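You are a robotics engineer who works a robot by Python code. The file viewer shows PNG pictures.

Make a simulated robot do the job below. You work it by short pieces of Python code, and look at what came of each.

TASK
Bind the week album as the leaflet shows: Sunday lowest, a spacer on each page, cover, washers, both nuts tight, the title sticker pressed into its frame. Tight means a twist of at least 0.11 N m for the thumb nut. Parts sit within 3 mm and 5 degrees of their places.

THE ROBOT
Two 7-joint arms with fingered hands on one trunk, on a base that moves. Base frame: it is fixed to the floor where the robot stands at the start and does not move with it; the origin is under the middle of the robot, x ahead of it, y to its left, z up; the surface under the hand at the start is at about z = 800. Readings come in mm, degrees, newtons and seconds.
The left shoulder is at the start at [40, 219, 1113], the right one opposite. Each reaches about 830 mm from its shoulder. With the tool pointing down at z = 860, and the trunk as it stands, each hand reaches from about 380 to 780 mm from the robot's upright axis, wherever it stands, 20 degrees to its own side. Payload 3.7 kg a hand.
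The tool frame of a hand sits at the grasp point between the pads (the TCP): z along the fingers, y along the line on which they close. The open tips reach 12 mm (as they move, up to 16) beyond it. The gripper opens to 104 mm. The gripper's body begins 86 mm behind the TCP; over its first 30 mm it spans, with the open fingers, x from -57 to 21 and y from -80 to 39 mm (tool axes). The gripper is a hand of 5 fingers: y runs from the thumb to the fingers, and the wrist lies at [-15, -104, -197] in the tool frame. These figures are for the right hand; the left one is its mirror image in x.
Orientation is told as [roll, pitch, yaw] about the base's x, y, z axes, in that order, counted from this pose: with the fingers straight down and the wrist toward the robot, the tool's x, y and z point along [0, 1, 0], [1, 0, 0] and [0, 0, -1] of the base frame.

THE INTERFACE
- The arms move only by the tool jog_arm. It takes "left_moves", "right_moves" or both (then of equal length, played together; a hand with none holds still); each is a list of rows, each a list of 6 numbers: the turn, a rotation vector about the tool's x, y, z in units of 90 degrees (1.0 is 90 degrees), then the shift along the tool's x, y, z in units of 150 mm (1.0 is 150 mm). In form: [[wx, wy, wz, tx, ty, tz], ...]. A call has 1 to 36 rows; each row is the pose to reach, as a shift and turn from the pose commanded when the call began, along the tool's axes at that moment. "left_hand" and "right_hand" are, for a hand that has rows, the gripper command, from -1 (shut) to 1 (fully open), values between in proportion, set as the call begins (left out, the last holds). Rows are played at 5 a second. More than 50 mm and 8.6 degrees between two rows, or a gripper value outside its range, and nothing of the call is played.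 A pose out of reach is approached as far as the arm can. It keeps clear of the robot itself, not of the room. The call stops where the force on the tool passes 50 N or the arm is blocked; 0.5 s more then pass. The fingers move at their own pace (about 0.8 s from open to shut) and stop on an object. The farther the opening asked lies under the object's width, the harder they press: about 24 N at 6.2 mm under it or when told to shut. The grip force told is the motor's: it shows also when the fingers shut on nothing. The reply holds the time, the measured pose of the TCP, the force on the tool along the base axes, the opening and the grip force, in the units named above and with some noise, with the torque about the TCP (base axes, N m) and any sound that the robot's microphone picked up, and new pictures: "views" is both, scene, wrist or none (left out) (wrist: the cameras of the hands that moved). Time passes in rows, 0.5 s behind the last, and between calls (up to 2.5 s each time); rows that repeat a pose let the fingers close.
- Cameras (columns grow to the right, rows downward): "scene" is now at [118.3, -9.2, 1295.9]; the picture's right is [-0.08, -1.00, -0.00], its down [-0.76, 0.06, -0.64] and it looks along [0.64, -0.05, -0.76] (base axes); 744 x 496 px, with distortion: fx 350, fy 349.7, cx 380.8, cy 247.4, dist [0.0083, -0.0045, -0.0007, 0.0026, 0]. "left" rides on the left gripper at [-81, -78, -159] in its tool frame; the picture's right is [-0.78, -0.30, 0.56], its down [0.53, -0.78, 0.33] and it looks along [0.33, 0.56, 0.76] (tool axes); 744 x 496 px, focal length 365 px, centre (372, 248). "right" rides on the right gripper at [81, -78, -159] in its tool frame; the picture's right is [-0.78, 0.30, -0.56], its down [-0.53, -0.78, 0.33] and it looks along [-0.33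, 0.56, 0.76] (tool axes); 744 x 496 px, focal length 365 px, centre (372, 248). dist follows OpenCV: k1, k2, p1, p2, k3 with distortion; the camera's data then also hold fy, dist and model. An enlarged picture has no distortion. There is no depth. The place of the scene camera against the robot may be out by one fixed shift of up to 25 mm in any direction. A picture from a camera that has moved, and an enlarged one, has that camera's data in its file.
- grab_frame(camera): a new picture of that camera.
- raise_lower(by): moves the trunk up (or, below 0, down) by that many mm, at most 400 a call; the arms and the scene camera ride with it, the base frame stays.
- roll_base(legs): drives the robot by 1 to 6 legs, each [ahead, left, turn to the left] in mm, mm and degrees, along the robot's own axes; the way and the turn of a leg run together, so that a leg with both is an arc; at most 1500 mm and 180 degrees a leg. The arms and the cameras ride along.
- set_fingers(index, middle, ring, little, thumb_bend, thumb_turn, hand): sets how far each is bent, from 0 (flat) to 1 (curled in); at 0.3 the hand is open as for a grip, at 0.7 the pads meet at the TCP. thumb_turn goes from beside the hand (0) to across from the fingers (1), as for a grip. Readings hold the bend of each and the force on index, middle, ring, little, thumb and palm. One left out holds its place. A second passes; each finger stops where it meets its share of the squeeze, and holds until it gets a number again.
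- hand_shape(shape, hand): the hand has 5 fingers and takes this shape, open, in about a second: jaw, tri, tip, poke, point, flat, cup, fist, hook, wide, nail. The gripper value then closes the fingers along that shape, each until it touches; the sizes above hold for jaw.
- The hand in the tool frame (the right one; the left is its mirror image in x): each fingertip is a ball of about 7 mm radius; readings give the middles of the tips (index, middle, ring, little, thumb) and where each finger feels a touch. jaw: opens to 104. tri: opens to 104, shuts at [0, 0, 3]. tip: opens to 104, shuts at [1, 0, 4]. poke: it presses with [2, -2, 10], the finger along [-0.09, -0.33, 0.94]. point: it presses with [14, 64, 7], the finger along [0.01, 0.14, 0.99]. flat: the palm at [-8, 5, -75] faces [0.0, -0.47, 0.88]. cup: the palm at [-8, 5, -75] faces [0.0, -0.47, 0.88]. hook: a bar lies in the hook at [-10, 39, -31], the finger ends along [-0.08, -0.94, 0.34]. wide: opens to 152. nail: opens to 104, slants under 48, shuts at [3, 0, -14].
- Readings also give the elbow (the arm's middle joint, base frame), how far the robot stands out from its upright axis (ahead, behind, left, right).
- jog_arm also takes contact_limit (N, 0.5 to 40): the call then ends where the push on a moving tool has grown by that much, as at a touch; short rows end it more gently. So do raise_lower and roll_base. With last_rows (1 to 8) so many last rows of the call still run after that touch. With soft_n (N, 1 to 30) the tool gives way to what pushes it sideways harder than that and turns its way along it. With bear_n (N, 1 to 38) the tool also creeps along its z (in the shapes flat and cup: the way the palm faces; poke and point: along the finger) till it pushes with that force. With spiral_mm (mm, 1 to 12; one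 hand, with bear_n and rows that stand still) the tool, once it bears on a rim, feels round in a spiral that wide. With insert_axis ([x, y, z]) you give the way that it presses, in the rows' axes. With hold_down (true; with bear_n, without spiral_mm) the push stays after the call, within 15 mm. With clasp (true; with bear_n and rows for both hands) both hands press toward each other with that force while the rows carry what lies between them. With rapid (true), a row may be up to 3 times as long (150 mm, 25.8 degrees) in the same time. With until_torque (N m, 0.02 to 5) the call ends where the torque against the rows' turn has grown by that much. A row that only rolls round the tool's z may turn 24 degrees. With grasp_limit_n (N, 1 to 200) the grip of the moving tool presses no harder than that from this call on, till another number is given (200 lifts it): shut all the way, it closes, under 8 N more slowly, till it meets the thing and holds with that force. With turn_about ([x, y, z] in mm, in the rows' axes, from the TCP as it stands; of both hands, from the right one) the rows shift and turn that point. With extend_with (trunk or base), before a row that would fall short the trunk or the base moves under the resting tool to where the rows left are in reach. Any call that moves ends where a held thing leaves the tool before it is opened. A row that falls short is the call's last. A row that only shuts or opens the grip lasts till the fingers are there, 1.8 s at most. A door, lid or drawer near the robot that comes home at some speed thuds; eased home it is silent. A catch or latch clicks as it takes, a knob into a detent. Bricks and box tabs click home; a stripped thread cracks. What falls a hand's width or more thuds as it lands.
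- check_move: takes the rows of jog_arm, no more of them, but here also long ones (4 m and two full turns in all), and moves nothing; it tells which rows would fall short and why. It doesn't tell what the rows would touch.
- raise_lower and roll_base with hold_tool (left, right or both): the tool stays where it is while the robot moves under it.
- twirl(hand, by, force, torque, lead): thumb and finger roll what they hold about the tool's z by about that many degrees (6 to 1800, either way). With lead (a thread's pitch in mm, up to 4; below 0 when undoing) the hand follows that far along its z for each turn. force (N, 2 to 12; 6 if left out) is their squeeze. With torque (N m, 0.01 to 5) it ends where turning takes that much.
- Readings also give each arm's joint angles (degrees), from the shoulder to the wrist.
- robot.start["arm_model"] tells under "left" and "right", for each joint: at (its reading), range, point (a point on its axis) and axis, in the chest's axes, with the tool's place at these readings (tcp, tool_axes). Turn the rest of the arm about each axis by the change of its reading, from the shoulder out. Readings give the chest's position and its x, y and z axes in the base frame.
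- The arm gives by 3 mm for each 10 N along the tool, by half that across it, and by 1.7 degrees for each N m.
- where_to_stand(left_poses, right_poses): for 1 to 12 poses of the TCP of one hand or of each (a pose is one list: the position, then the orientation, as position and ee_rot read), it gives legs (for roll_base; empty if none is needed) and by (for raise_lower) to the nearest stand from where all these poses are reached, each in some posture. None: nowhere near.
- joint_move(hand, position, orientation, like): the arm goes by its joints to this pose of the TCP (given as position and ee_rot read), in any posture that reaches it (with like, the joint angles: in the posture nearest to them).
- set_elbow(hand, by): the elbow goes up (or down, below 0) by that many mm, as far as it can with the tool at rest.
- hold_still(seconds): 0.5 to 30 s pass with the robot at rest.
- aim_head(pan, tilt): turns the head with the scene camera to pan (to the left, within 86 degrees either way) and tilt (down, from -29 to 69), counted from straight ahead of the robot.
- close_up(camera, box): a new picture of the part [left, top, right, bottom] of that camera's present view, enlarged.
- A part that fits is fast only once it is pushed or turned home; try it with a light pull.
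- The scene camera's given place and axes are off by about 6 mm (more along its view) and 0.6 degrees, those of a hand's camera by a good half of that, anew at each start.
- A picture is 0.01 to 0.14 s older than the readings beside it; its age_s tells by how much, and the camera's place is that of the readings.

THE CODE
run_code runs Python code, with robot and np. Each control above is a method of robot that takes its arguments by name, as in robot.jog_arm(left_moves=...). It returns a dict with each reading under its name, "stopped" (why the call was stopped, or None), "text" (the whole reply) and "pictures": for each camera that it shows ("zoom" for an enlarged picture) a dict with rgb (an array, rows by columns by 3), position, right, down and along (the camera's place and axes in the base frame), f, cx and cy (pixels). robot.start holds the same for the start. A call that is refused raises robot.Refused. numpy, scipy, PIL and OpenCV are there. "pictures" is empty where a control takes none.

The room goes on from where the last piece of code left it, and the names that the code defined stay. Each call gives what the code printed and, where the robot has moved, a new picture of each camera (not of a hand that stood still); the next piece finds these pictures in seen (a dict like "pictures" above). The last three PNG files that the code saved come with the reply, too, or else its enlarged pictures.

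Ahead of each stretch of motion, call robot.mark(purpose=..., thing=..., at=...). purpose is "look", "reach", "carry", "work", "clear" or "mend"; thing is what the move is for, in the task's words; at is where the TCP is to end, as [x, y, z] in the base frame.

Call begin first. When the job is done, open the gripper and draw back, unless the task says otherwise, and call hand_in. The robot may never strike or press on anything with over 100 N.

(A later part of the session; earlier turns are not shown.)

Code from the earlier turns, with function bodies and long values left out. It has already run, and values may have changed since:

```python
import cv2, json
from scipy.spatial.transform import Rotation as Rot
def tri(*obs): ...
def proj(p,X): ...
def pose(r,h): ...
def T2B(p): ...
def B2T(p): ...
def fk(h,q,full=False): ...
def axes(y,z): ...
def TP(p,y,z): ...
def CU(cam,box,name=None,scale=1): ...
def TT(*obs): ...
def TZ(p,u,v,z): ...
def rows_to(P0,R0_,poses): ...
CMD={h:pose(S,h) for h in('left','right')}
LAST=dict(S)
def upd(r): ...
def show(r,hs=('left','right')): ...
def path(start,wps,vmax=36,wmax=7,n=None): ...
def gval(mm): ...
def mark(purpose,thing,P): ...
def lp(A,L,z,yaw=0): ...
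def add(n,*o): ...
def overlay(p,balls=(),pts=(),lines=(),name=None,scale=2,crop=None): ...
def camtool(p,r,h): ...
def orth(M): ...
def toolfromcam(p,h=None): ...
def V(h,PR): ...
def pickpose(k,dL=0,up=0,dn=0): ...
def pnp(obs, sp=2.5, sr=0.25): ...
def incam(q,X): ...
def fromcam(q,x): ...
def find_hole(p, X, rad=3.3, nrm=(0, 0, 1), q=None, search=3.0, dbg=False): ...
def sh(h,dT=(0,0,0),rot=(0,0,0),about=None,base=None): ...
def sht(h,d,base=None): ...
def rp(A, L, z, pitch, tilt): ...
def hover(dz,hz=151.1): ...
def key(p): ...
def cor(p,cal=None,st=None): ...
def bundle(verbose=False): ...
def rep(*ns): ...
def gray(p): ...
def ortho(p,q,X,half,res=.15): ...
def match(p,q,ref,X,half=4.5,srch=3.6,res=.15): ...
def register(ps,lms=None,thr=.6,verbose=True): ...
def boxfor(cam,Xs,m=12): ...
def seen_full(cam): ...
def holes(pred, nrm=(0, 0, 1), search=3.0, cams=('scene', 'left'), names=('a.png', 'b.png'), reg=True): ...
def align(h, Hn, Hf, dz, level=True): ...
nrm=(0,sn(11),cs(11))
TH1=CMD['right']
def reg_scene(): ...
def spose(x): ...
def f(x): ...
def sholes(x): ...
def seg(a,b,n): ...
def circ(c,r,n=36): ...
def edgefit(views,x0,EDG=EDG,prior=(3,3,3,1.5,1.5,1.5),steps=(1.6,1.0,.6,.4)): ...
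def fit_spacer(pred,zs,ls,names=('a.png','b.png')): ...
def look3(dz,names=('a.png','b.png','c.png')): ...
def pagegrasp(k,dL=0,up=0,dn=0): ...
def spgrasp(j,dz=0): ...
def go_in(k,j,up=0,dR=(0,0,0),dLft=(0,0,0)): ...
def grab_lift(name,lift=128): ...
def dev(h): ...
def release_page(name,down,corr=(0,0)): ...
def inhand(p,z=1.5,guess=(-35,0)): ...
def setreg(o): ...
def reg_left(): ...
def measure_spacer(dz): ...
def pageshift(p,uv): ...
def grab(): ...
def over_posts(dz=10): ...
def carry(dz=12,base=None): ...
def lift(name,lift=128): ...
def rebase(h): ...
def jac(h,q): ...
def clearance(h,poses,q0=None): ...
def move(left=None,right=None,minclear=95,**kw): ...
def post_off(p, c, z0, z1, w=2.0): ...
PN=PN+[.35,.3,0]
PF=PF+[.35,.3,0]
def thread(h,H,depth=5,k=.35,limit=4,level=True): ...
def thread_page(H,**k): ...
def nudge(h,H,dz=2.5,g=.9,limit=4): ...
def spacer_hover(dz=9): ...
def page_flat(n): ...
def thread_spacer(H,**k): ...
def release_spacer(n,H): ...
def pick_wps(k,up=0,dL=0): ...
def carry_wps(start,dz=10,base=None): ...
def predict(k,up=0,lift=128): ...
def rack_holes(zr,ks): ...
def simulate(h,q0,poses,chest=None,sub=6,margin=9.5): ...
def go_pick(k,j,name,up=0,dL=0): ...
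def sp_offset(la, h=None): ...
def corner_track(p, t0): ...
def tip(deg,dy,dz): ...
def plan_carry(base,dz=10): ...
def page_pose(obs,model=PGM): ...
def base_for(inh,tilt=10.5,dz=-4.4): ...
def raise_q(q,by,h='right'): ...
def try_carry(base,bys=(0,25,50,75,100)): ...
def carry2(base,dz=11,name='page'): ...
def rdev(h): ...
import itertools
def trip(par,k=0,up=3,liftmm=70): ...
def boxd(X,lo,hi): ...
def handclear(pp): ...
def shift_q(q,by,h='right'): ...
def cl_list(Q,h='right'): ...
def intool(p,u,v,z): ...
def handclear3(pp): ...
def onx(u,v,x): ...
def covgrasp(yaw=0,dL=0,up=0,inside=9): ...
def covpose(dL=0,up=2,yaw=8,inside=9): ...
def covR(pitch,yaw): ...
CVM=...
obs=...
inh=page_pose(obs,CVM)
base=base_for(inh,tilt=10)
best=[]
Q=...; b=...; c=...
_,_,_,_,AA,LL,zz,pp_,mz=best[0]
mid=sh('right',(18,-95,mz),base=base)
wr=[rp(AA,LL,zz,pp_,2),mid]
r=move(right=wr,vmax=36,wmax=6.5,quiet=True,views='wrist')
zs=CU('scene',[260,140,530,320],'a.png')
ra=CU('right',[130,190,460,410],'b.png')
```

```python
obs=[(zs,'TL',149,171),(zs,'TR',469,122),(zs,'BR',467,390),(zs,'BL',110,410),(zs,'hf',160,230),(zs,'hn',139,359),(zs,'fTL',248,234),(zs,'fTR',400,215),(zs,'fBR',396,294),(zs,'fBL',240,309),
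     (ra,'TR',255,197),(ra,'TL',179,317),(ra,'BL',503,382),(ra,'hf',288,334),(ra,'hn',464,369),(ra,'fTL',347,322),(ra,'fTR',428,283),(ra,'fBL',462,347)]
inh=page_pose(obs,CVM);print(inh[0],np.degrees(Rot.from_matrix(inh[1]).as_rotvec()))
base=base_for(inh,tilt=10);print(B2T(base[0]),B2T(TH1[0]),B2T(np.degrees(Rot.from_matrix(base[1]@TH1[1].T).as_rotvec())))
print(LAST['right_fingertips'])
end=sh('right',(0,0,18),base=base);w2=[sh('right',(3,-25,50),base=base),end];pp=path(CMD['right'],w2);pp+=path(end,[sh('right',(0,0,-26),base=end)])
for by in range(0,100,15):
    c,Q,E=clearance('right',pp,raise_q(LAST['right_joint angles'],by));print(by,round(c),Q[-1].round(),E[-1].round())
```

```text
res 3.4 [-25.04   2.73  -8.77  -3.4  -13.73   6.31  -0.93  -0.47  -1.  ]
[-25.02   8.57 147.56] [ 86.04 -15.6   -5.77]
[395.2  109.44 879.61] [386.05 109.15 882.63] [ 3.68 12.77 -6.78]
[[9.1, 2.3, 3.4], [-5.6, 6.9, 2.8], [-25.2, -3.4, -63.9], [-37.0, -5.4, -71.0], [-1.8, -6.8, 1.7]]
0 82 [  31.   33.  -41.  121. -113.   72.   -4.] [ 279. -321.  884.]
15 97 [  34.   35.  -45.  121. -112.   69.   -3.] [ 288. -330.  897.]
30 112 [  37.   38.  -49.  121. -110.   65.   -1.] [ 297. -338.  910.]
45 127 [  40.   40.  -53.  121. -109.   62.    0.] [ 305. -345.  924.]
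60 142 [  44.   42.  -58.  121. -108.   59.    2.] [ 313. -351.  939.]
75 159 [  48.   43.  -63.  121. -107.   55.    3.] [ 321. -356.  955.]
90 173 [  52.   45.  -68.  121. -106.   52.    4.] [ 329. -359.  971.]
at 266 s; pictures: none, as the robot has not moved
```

```python
r=upd(robot.set_elbow(hand='right',by=42));print(r['stopped'],r['right_joint angles'],r['right_fingertips'])
r=move(right=w2,vmax=22,views='both');print(dev('right'))
H,P=holes([PN+[0,0,13],PF+[0,0,13]],nrm,search=12);print(H-[PN,PF])
```

```text
None [52.3, 54.1, -41.7, 131.4, -95.6, 76.7, -5.7] [[9.1, 2.3, 3.4], [-8.4, 5.1, 2.9], [-25.2, -3.4, -63.9], [-37.0, -5.4, -71.0], [-1.8, -6.8, 1.7]]
t 269.0 stopped None chest [3.1, 0.1, 1109.9]
right T [401.66 109.24 899.7 ] err [ 6.46 -0.2   2.09] [-0.24  0.19 -0.58] F [ 0.8   0.09 -1.3 ] M [-0.06  0.02  0.02] gap 0.0 gf 22.0 [11.6, 9.6, 0.0, 0.0, 20.8, 0.1]
   q [43.1, 38.6, -51.0, 122.1, -107.4, 66.2, 3.1] elb [ 312. -339.  930.] tips [[7.0, 4.4, 2.7], [-8.3, 4.1, 1.2], [-25.2, -3.4, -63.9], [-37.0, -5.4, -71.0], [-0.1, -7.2, 2.8]]
  >> right_touch: [[5.9, 0.5, 4.2], [-7.8, -0.2, 2.5], -, -, [0.0, -3.0, 2.6]]
[2.76 0.4  1.99]
scene reg [ 0.04  0.08 -0.   -0.01  0.   -0.  ] {'c1': 0.3, 'c2': 0.1, 'c3': 0.1, 'jNL': 0.0}
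left reg [ 1.11  0.01 -0.35 -0.   -0.04 -0.05] {'screwL': 0.1, 'plNL': 0.1, 'plFL': 0.1, 'c2': 0.2, 'c3': 0.1, 'jNL': 0.8, 'pegR': 0.2, 'nn': 0.2, 'nf': 0.2, 'stNR': 0.1}
Traceback (most recent call last):
  File "code30", line 52, in holes
    uv,s=find_hole(P[cam],X,3.25,n,search=search);ob.append((cor(P[cam]),uv[0],uv[1]))
         ~~~~~~~~~^^^^^^^^^^^^^^^^^^^^^^^^^^^^^^^
  File "code24", line 17, in find_hole
    s=sc(ds);d=ds[s.argmax()]
  File "code24", line 15, in sc
    return np.sqrt(np.linalg.norm(smp(ro)-smp(ri),axis=2)+1).mean(1)
                                  ~~~^^^^
  File "code24", line 14, in smp
    M=(P[None]+ds[:,None]-0.5).astype(np.float32);return cv2.remap(im,M[...,0],M[...,1],cv2.INTER_LINEAR)
                                                         ~~~~~~~~~^^^^^^^^^^^^^^^^^^^^^^^^^^^^^^^^^^^^^^^
cv2.error: OpenCV(4.12.0) /io/opencv/modules/imgproc/src/imgwarp.cpp:1713: error: (-215:Assertion failed) dst.cols < SHRT_MAX && dst.rows < SHRT_MAX && src.cols < SHRT_MAX && src.rows < SHRT_MAX in function 'remap'
at 269 s; pictures: scene, right, 975_zoom.png, 977_zoom.png, 979_zoom.png
```

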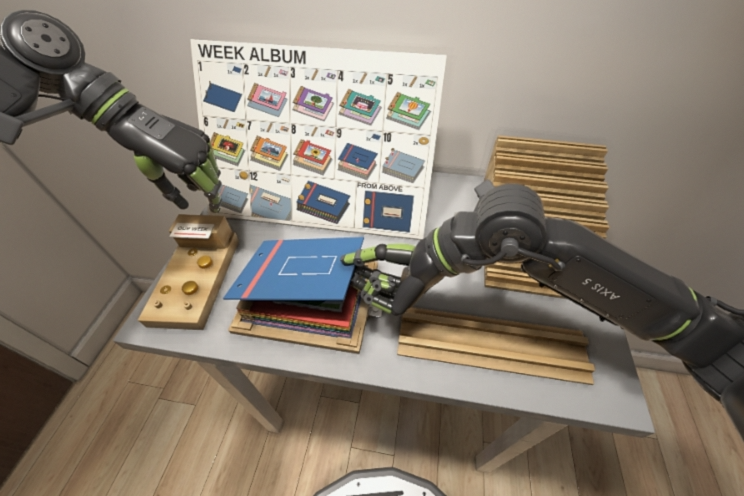

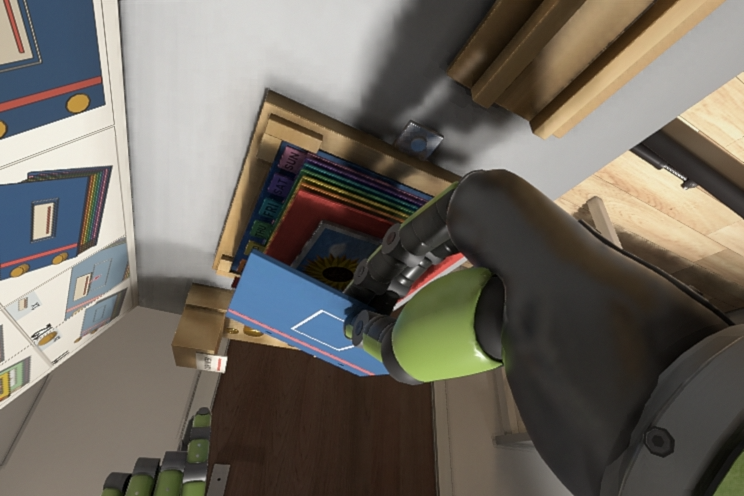

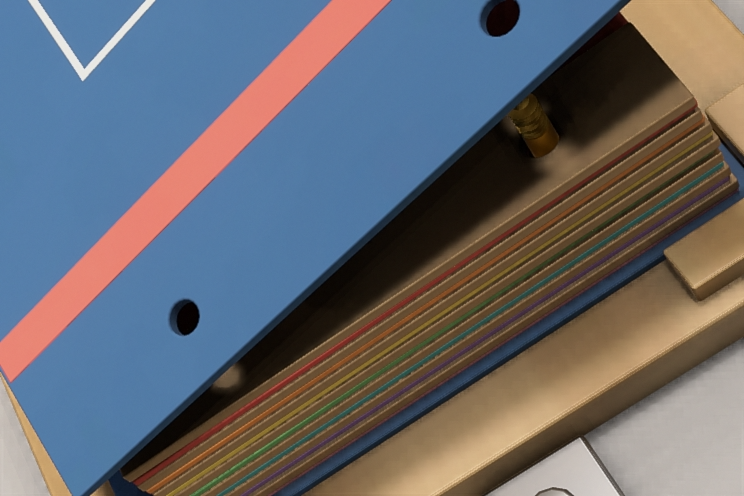

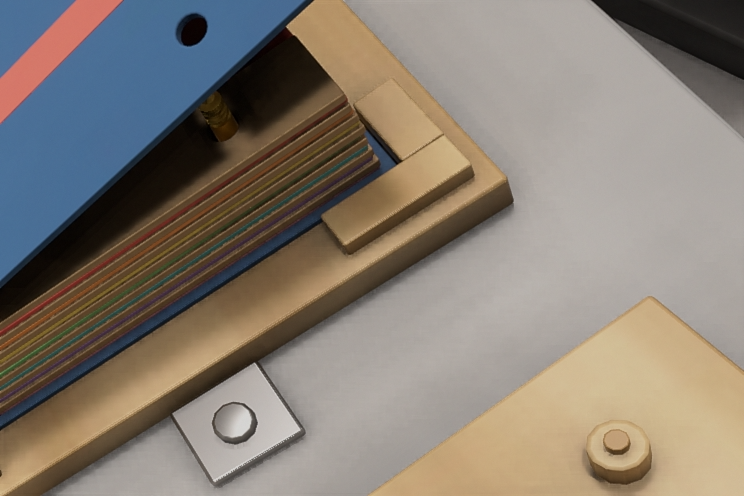

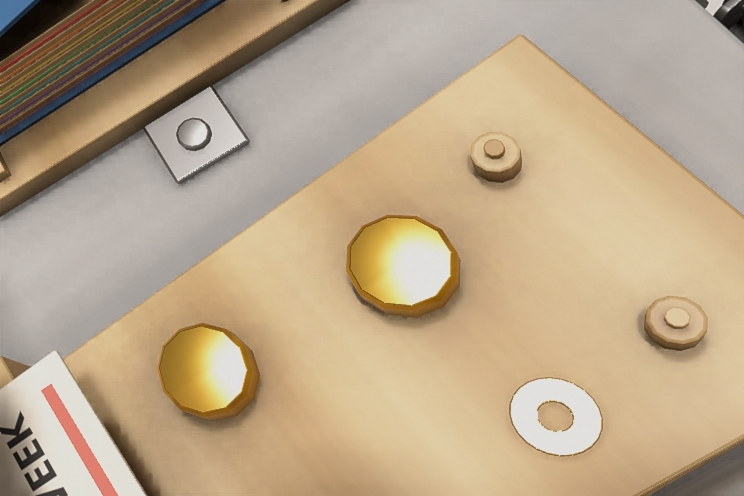

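```python
zs=CU('scene',[215,225,385,338],'a.png');zl=CU('left',[370,100,570,233],'b.png')
```

```text
at 269 s; pictures: a.png, b.png
```

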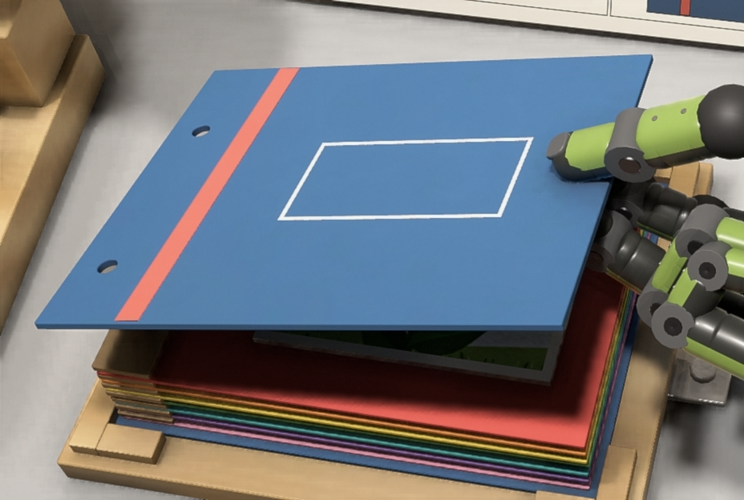

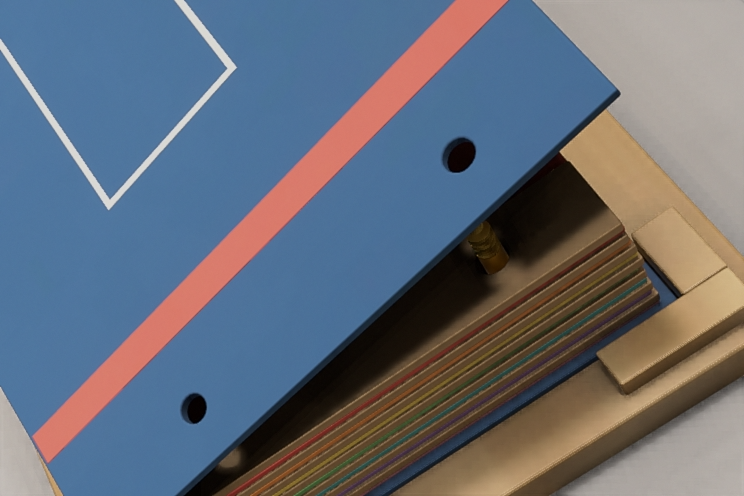

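```python
H=np.array([TT((zs,108,266),(zl,459,155))[0],TT((zs,201,131),(zl,194,408))[0]]);print(H-[PN,PF],np.linalg.norm(H[1]-H[0]))
fr=[TT((zs,278,219),(zl,237,68)),TT((zs,323,143),(zl,109,210))];print(fr)
obs=[(zs,'TL',215,70),(zs,'TR',652,56),(zs,'BR',564,325),(zs,'BL',36,324),(zs,'hf',201,131),(zs,'hn',108,266),(zs,'fTL',323,143),(zs,'fTR',534,138),(zs,'fBR',501,217),(zs,'fBL',278,219),
 (zl,'hn',459,155),(zl,'hf',194,408),(zl,'fBL',237,68),(zl,'fTL',109,210),(zl,'BL',620,93)]
inh=page_pose(obs,CVM);print(inh[0],np.degrees(Rot.from_matrix(inh[1]).as_rotvec()))
P_,R_=pose(LAST,'right')
for n in CVM: print(n,B2T(P_+R_@(inh[0]+inh[1]@np.array(CVM[n]))))
base=base_for(inh,tilt=10);print(B2T(base[0]),B2T(np.degrees(Rot.from_matrix(base[1]@CMD['right'][1].T).as_rotvec())),B2T(CMD['right'][0]))
```

```text
[[-4.    0.45 22.91]
 [-5.83  0.59  7.42]] 69.93312777812197
[(array([374.42, 208.07, 890.35]), array([0.14, 0.14])), (array([413.28, 207.78, 881.31]), array([0.08, 0.08]))]
res 7.3 [-34.26   8.26  -2.15  -5.11  -1.43   8.77   0.     0.     0.  ]
[-33.49  10.32 146.66] [84.7  -7.91  5.7 ]
hf [420.01 257.53 870.05]
hn [351.68 257.59 885.24]
TL [455.46 269.09 859.88]
TR [462.3  101.95 891.3 ]
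BL [327.29 269.2  888.38]
BR [334.13 102.07 919.8 ]
fTL [412.87 207.85 881.43]
fTR [415.93 132.92 895.51]
fBR [376.98 132.96 904.18]
fBL [373.92 207.89 890.09]
[396.92 108.8  880.62] [  0.68 -12.6   -0.8 ] [395.2  109.44 897.61]
at 269 s; pictures: none, as the robot has not moved
```

```python
def tri_holes(pred,search=5):
    try: return holes(pred,nrm,search=search)[0]
    except Exception as e: print('err',e)
t=sh('right',(0,0,13.4),base=base);t=(t[0]-T2B([1.8,.3,1.0]),t[1])
mark('carry','cover',t[0])
r=move(right=[t],vmax=8,wmax=3.5,contact_limit=4,views='both');print(dev('right'))
H=tri_holes([PN+[0,0,9],PF+[0,0,9]],8);print(H-[PN,PF])
```

```text
t 270.7 stopped None chest [3.1, 0.1, 1109.9]
right T [399.72 110.41 893.5 ] err [4.6  1.91 0.48] [-0.12  0.47 -0.38] F [ 0.59  0.55 -0.5 ] M [-0.03 -0.01  0.02] gap 0.0 gf 22.2 [12.2, 9.4, 0.1, 0.0, 21.1, 0.1]
   q [40.1, 39.6, -53.3, 127.3, -122.4, 62.7, 3.1] elb [ 303. -348.  924.] tips [[9.5, 4.1, 3.6], [-7.5, 2.7, 0.7], [-25.2, -3.4, -63.9], [-37.0, -5.4, -71.0], [2.7, -9.1, 2.8]]
  >> right_touch: [[10.2, -0.4, 3.7], [-7.6, -1.7, 3.0], -, -, [3.6, -3.7, 2.3]]
[0.9  2.51 0.38]
scene reg [ 0.03  0.06 -0.01 -0.01  0.   -0.  ] {'c1': 0.3, 'c2': 0.1, 'c3': 0.1, 'jNL': 0.4}
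left reg [ 1.09 -0.02 -0.31 -0.01 -0.03 -0.04] {'screwL': 0.1, 'plNL': 0.2, 'plFL': 0.1, 'c2': 0.1, 'c3': 0.1, 'jNL': 0.8, 'pegR': 0.2, 'nn': 0.1, 'nf': 0.2, 'stNR': 0.1}
hole [365.09 258.86 872.35] [0.49 0.49]
hole [435.39 255.65 870.25] [0.16 0.16]
[[ 9.4   1.71  9.88]
 [ 9.68 -1.1   7.78]]
at 271 s; pictures: scene, right, a.png, b.png
```

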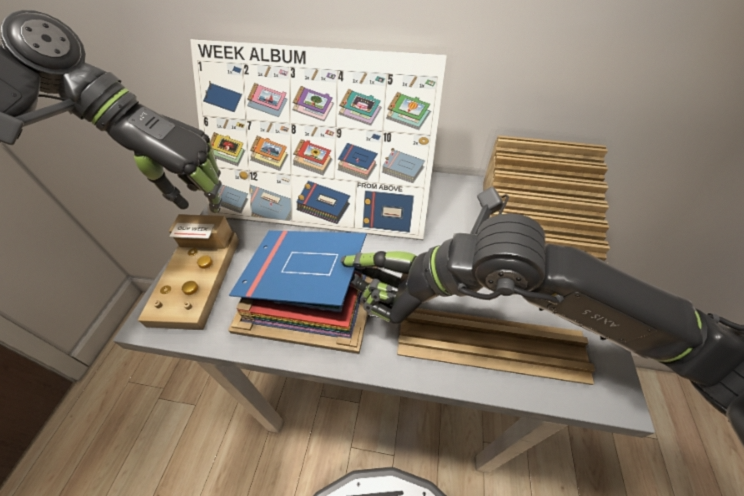

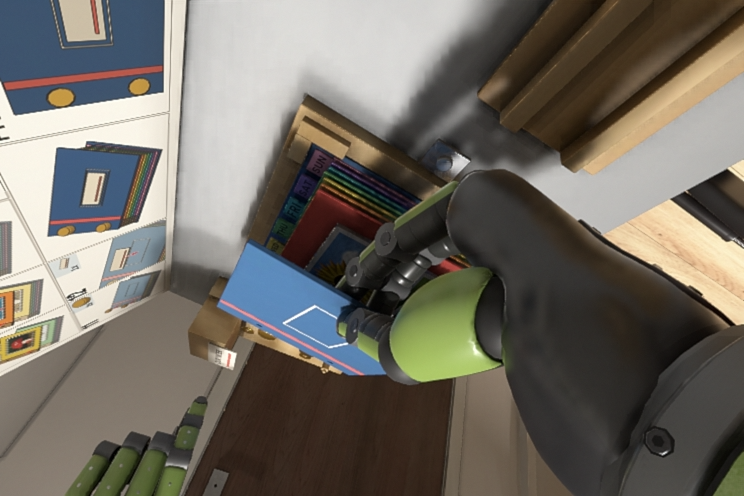

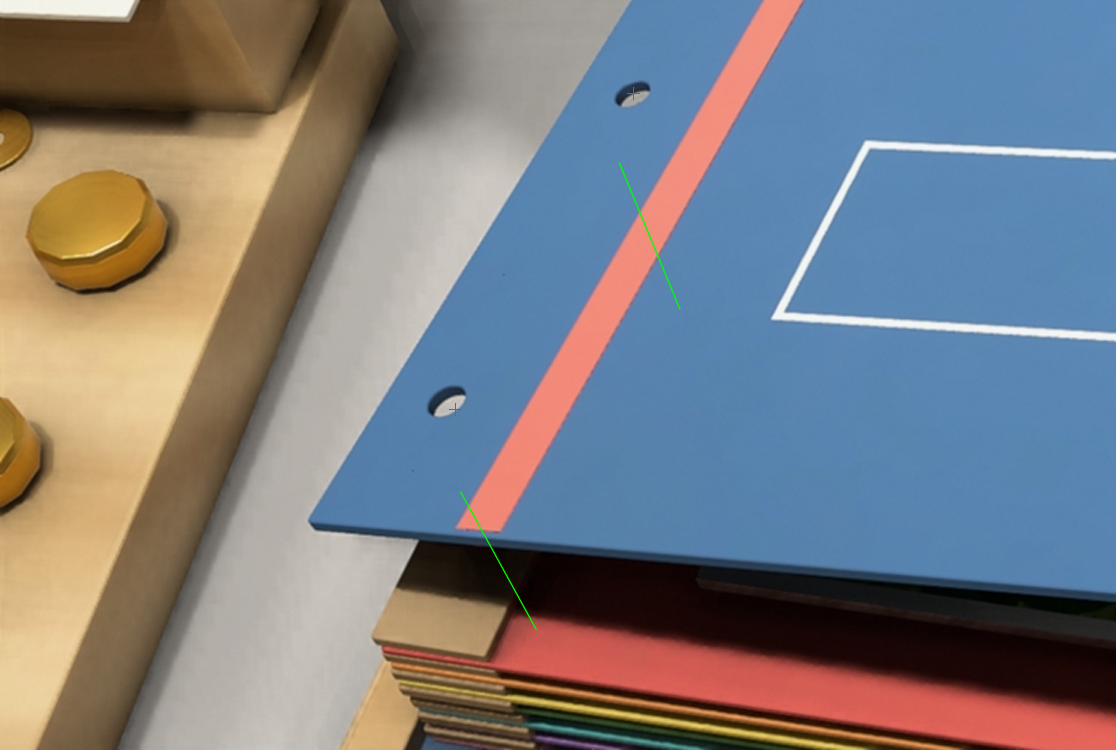

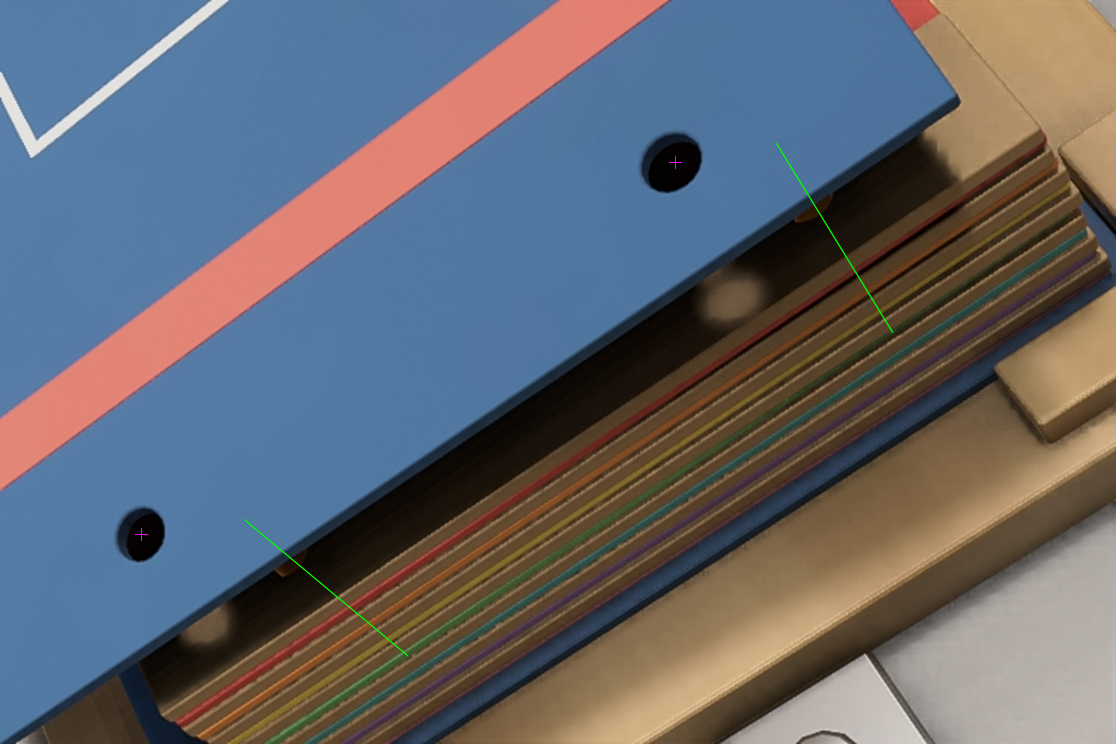

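```python
def blob(p,X,rad=3.25):
    q=cor(p);uv=proj(q,X);im=p['rgb'].astype(float);r_=np.linalg.norm(proj(q,X+np.array(q['right'])*rad)-uv)
    yy,xx=np.mgrid[:im.shape[0],:im.shape[1]];d=np.hypot(xx+.5-uv[0],yy+.5-uv[1])
    ref=np.median(im[(d>1.7*r_)&(d<2.4*r_)],axis=0);m=(np.linalg.norm(im-ref,axis=2)>26)&(d<2.0*r_)
    n,lab,st,cen=cv2.connectedComponentsWithStats(m.astype(np.uint8));k=1+np.argmax([((lab==i)&(d<1.2*r_)).sum() for i in range(1,n)])
    pts=np.argwhere(lab==k)[:,::-1].astype(np.float32);M=cv2.moments(cv2.convexHull(pts));return np.array([M['m10'],M['m01']])/M['m00']+.5
def cholss(pred,search=6):
    H,P=holes(pred,nrm,search=search);out=[]
    for X in H:
        Y,e=tri(*[(cor(P[c]),*blob(P[c],T2B(X))) for c in('scene','left')]);out.append(B2T(Y));print('blob',B2T(Y),e)
    return np.array(out),H
Hb,H=cholss(H,3);print(Hb-[PN,PF])
t=align('right',Hb[0],Hb[1],6.5)
r=move(right=[t],vmax=6,wmax=2,contact_limit=4,grasp_limit_n=15,views='both');print(dev('right'))
Hb,H=cholss([PN+[0,0,6],PF+[0,0,6]],8);print(Hb-[PN,PF],H-[PN,PF])
```

```text
scene reg [ 0.03  0.07  0.   -0.01  0.   -0.  ] {'c1': 0.3, 'c2': 0.1, 'c3': 0.1, 'jNL': 0.1}
left reg [ 1.17 -0.02 -0.34 -0.01 -0.05 -0.05] {'screwL': 0.1, 'plNL': 0.1, 'plFL': 0.0, 'c1': 10.2, 'c2': 0.2, 'c3': 0.1, 'jNL': 0.8, 'pegR': 0.1, 'nn': 0.2, 'nf': 0.1, 'stNR': 0.0}
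hole [365.47 259.89 874.  ] [0.09 0.09]
hole [435.36 255.71 870.27] [0.15 0.15]
blob [365.4  259.88 874.05] [0.11 0.11]
blob [435.32 255.69 870.3 ] [0.14 0.14]
[[ 9.72  2.73 11.58]
 [ 9.61 -1.05  7.83]]
shift [-9.67 -0.84 -3.21] yaw 3.1 pitch -3.07 len 70.14
t 272.0 stopped None chest [3.0, 0.1, 1109.9]
right T [397.25 110.01 891.3 ] err [4.81 2.2  1.33] [-0.5   0.38 -0.56] F [-0.03 -0.32 -0.1 ] M [-0.02 -0.03  0.03] gap 0.5 gf 15.1 [6.7, 7.5, 0.0, 0.0, 13.9, 0.0]
   q [40.0, 40.5, -54.2, 127.0, -122.3, 61.2, -1.6] elb [ 301. -349.  924.] tips [[6.6, 4.4, 2.1], [-8.0, 3.7, 2.5], [-25.2, -3.4, -63.9], [-37.0, -5.4, -71.0], [1.3, -9.3, 2.4]]
  >> right_touch: [[7.2, -1.3, 4.0], [-7.4, -0.6, 3.0], -, -, [1.2, -4.6, 1.7]]
[1.11 2.8  1.23]
scene reg [ 0.01  0.08 -0.02 -0.01  0.   -0.  ] {'c1': 0.3, 'c2': 0.1, 'c3': 0.1, 'jNL': 0.1}
left reg [ 1.09 -0.05 -0.33 -0.   -0.03 -0.06] {'screwL': 0.0, 'plNL': 0.1, 'plFL': 0.1, 'c2': 0.2, 'c3': 0.2, 'jNL': 0.6, 'pegR': 0.2, 'nn': 0.2, 'nf': 0.1, 'stNR': 0.0}
hole [355.57 256.33 862.15] [0.16 0.16]
hole [425.64 255.85 863.58] [0.21 0.21]
blob [355.56 256.28 862.24] [0.14 0.14]
blob [425.63 255.81 863.61] [0.21 0.21]
[[-0.13 -0.87 -0.23]
 [-0.08 -0.93  1.15]] [[-0.11 -0.82 -0.32]
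 [-0.07 -0.9   1.12]]
at 272 s; pictures: scene, right, a.png, b.png
```

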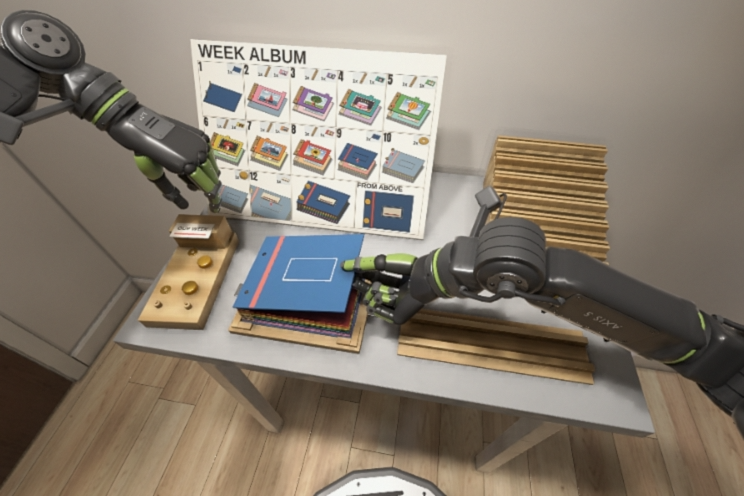

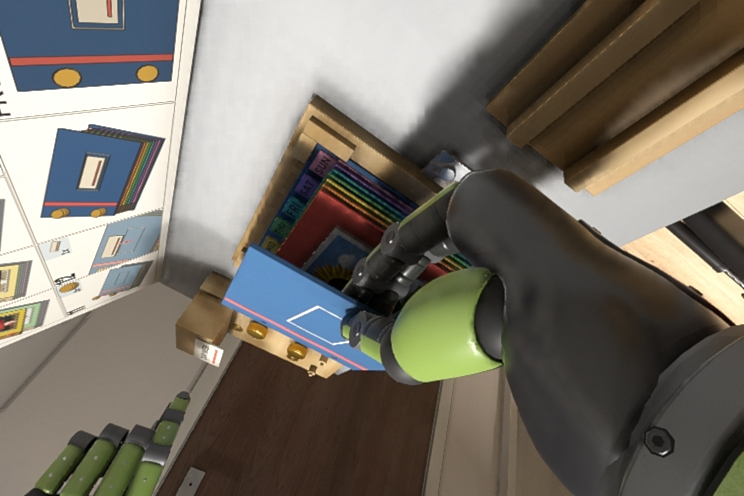

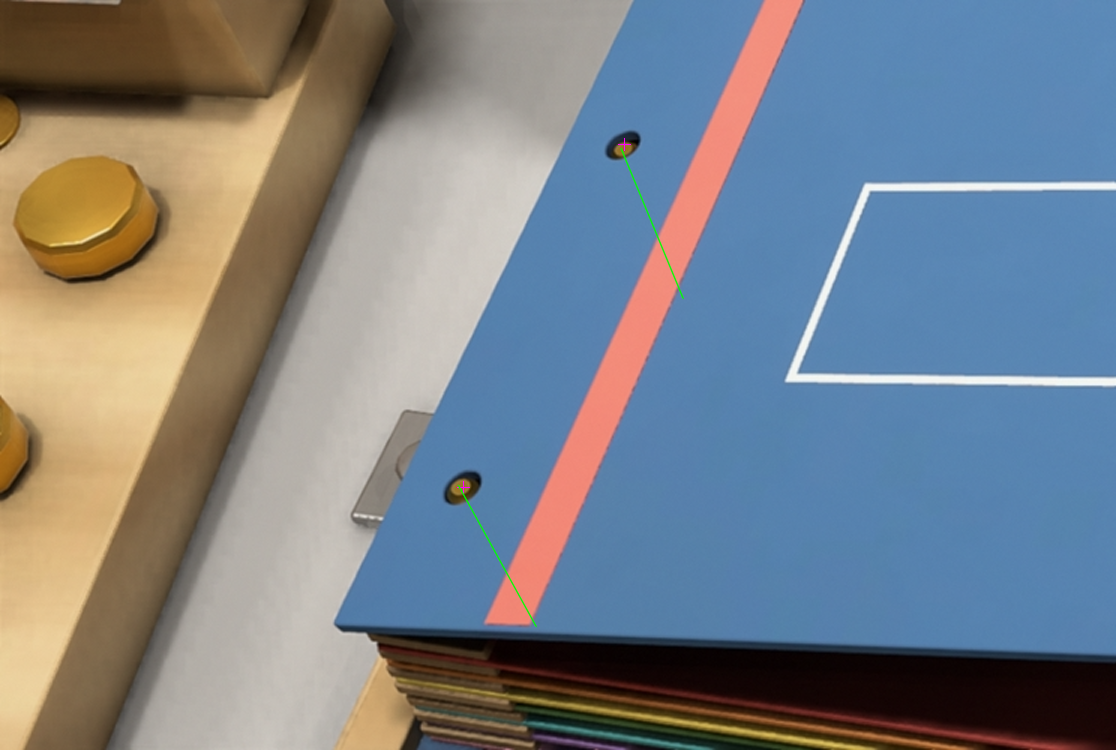

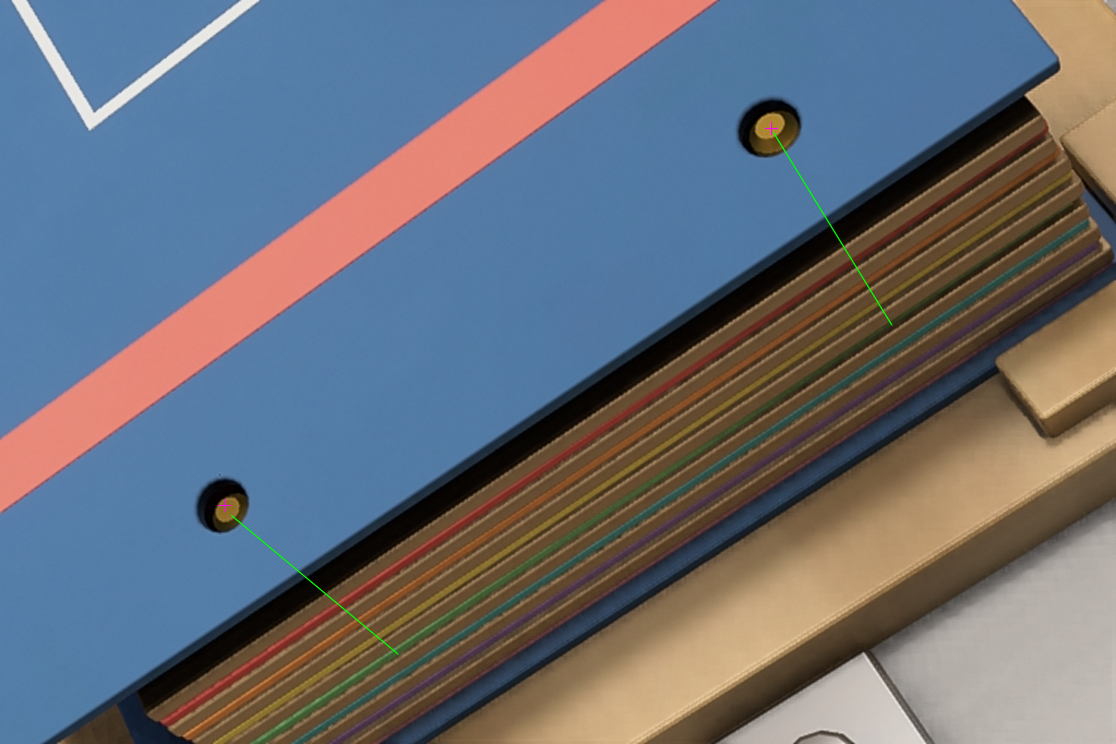

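```python
r=move(right=[sh('right',(0,.6,-3)),sh('right',(0,.5,-7)),sh('right',(0,.2,-11.5))],raw=True,contact_limit=5,quiet=True)
print(r['stopped'],B2T(r['right_position']),B2T(r['right_force']),B2T(r['right_elbow']));_=look3(-8)
```

```text
None [397.36 108.7  880.1 ] [-1.07 -0.67 -0.4 ] [ 299.15 -350.62  918.1 ]
at 273 s; pictures: scene, right, a.png, b.png, c.png
```

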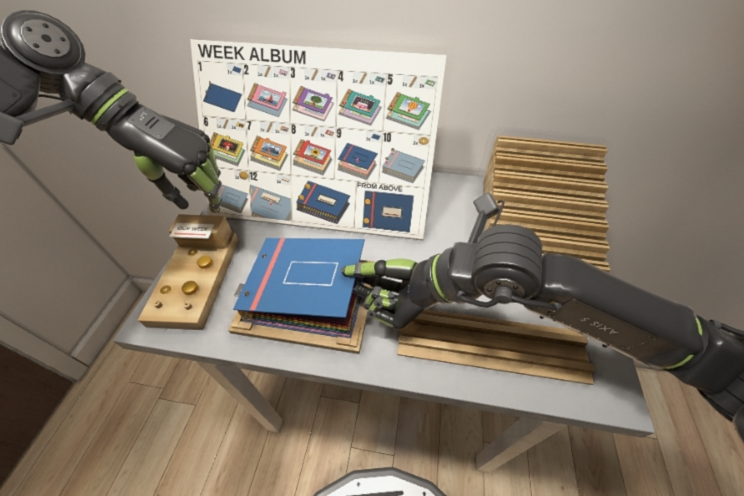

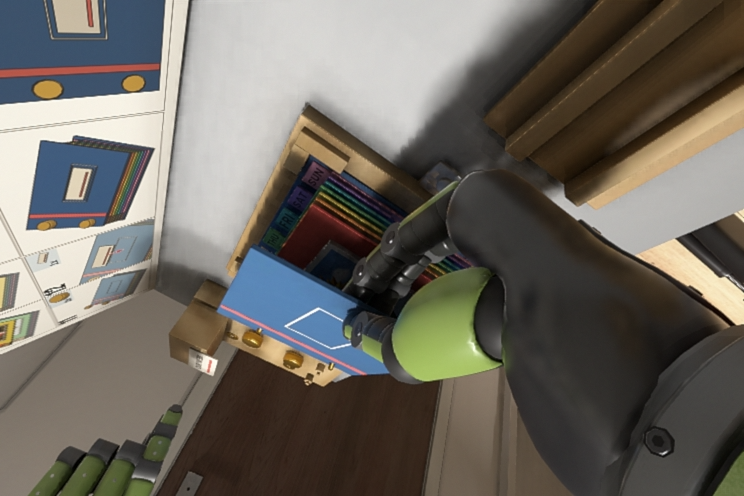

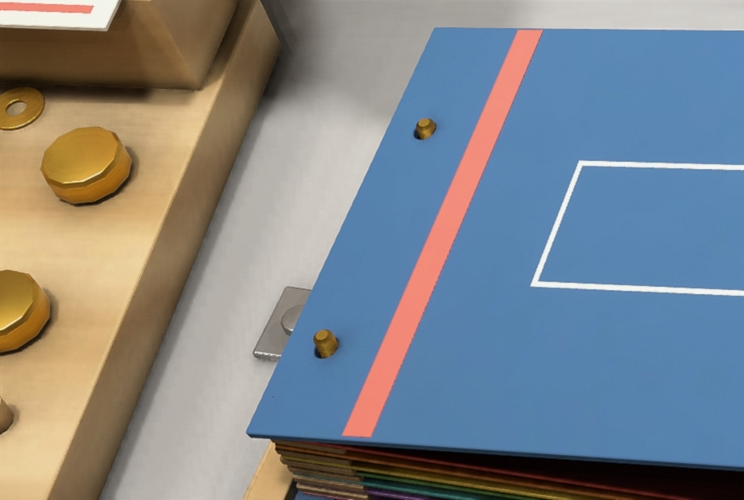

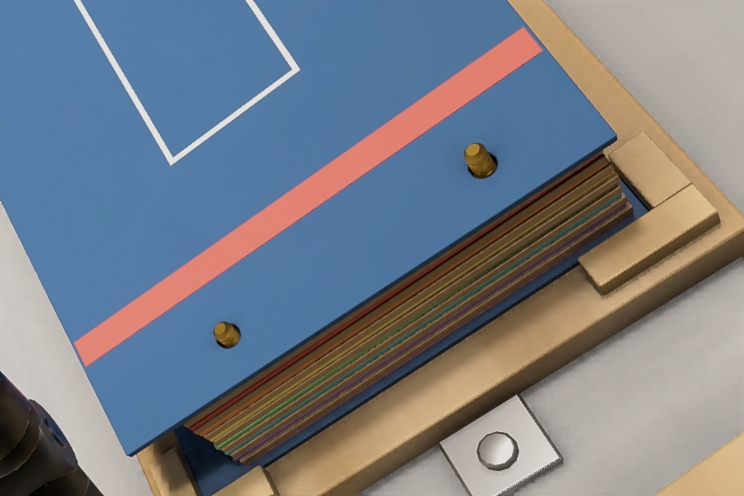

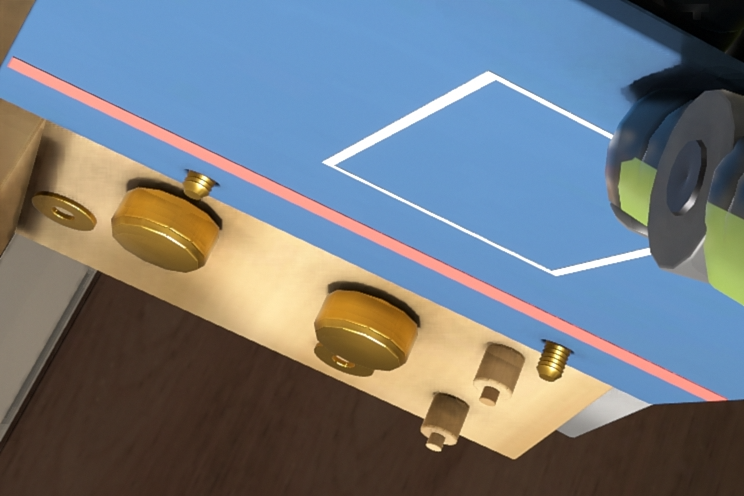

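```python
mark('clear','cover',sh('right',(0,-40,4))[0])
r=move(right=[CMD['right'],sh('right',(0,-1.5,0)),sh('right',(0,-6,0)),sh('right',(0,-12,-.5)),sh('right',(0,-19,-.5)),sh('right',(0,-28,.5)),sh('right',(0,-40,4))],raw=True,rg=11,views='both')
_=look3(-8)
```

```text
t 275.8 stopped None chest [2.7, -0.3, 1109.9]
right T [396.73  68.2  885.3 ] err [4.3  0.19 2.83] [-0.69  0.33 -0.56] F [ 0.82 -0.   -0.3 ] M [ 0.   -0.01  0.  ] gap 11.3 gf 0.0 [0.0, 0.1, 0.1, 0.1, 0.0, 0.1]
   q [36.5, 49.0, -51.7, 129.7, -117.5, 56.8, -6.1] elb [ 283. -392.  941.] tips [[8.3, 11.5, 3.6], [-7.9, 10.4, 3.9], [-25.0, -6.7, -61.3], [-36.3, -7.1, -66.2], [-0.1, -13.9, 2.7]]
at 276 s; pictures: scene, right, a.png, b.png, c.png
```

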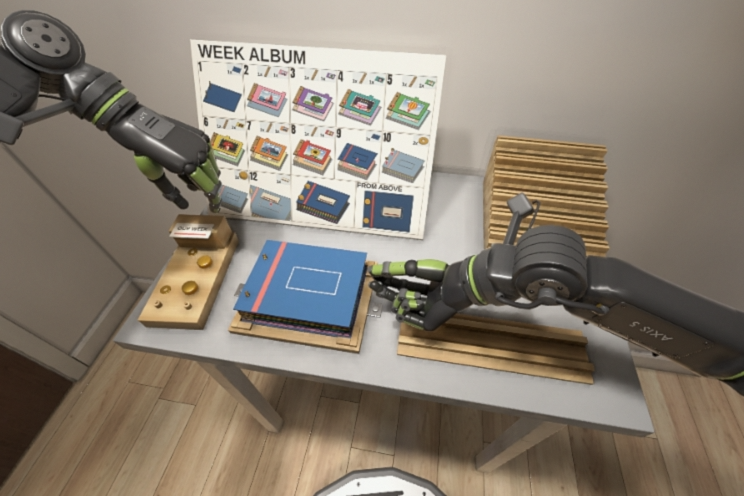

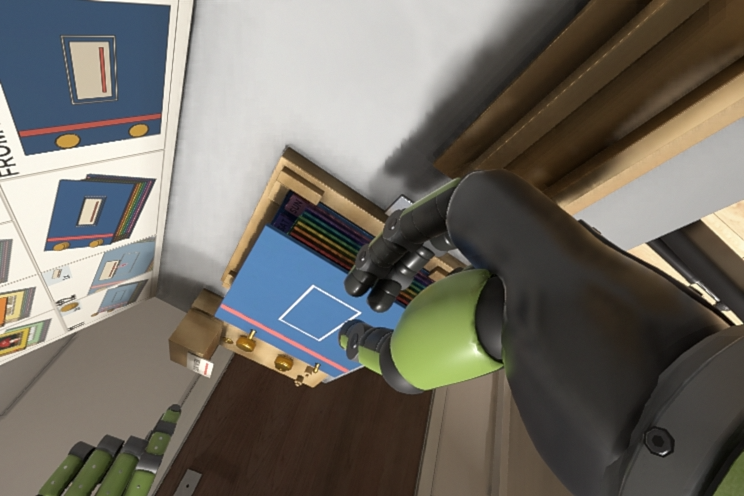

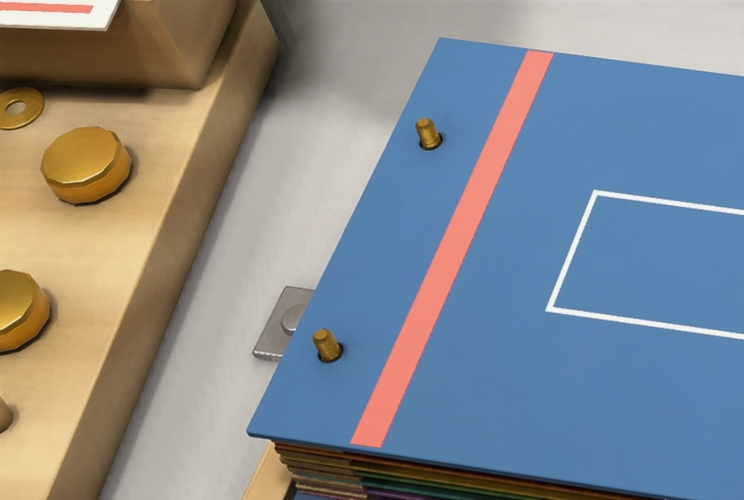

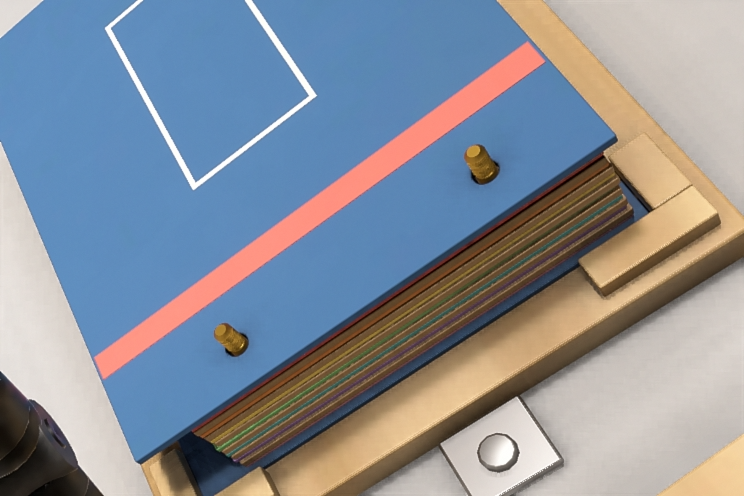

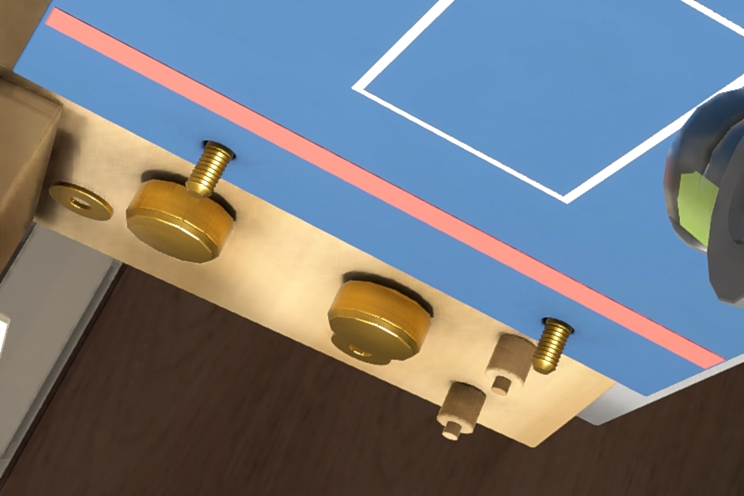

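```python
reg_scene();reg_left()
s1=CU('scene',[130,205,250,285],'a.png');l1=CU('left',[400,315,620,462],'b.png');r1=CU('right',[160,300,280,380],'c.png')
```

```text
scene reg [ 0.04  0.08 -0.01 -0.01  0.   -0.  ] {'c1': 0.2, 'c2': 0.1, 'c3': 0.1, 'jNL': 0.1}
left reg [ 0.32 -0.02 -0.4  -0.04  0.1  -0.32] {'screwL': 0.2, 'plNL': 0.2}
at 276 s; pictures: a.png, b.png, c.png
```

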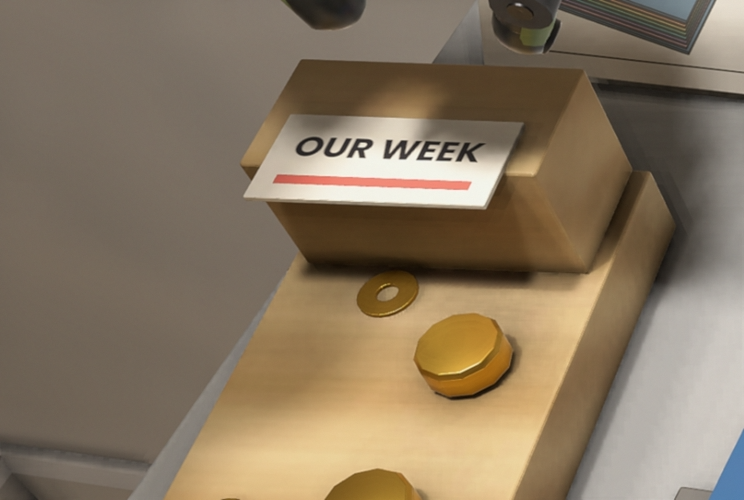

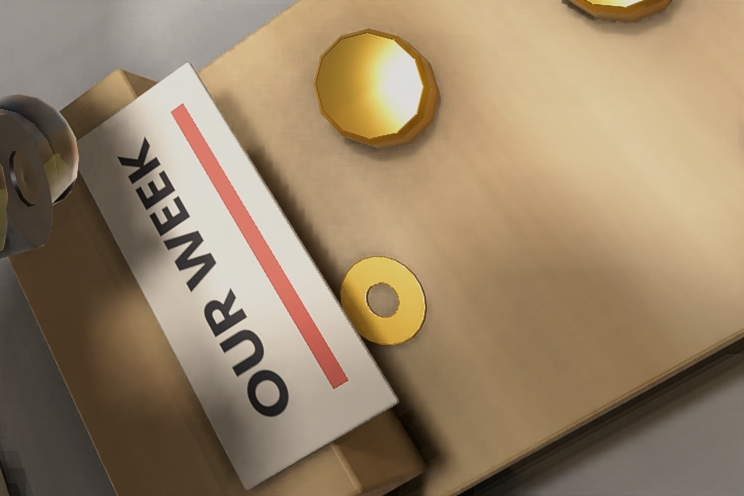

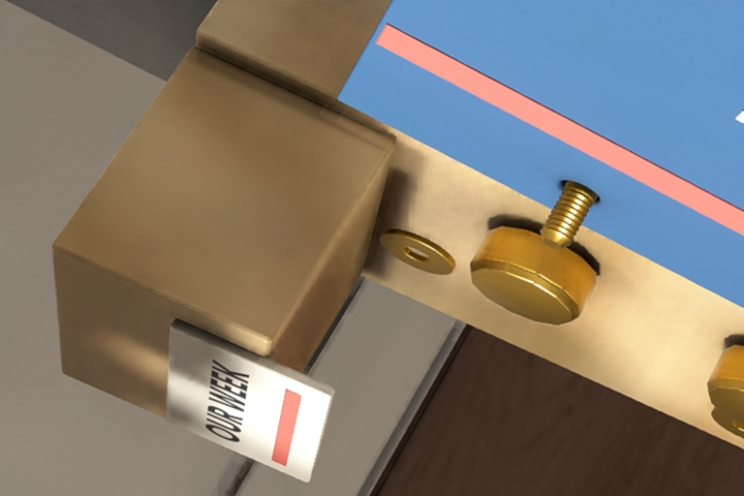

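```python
s2=CU('scene',[225,232,385,340],'a.png');l2=CU('left',[340,40,600,214],'b.png');r2=CU('right',[0,20,200,280],'c.png')
```

```text
at 276 s; pictures: a.png, b.png, c.png
```

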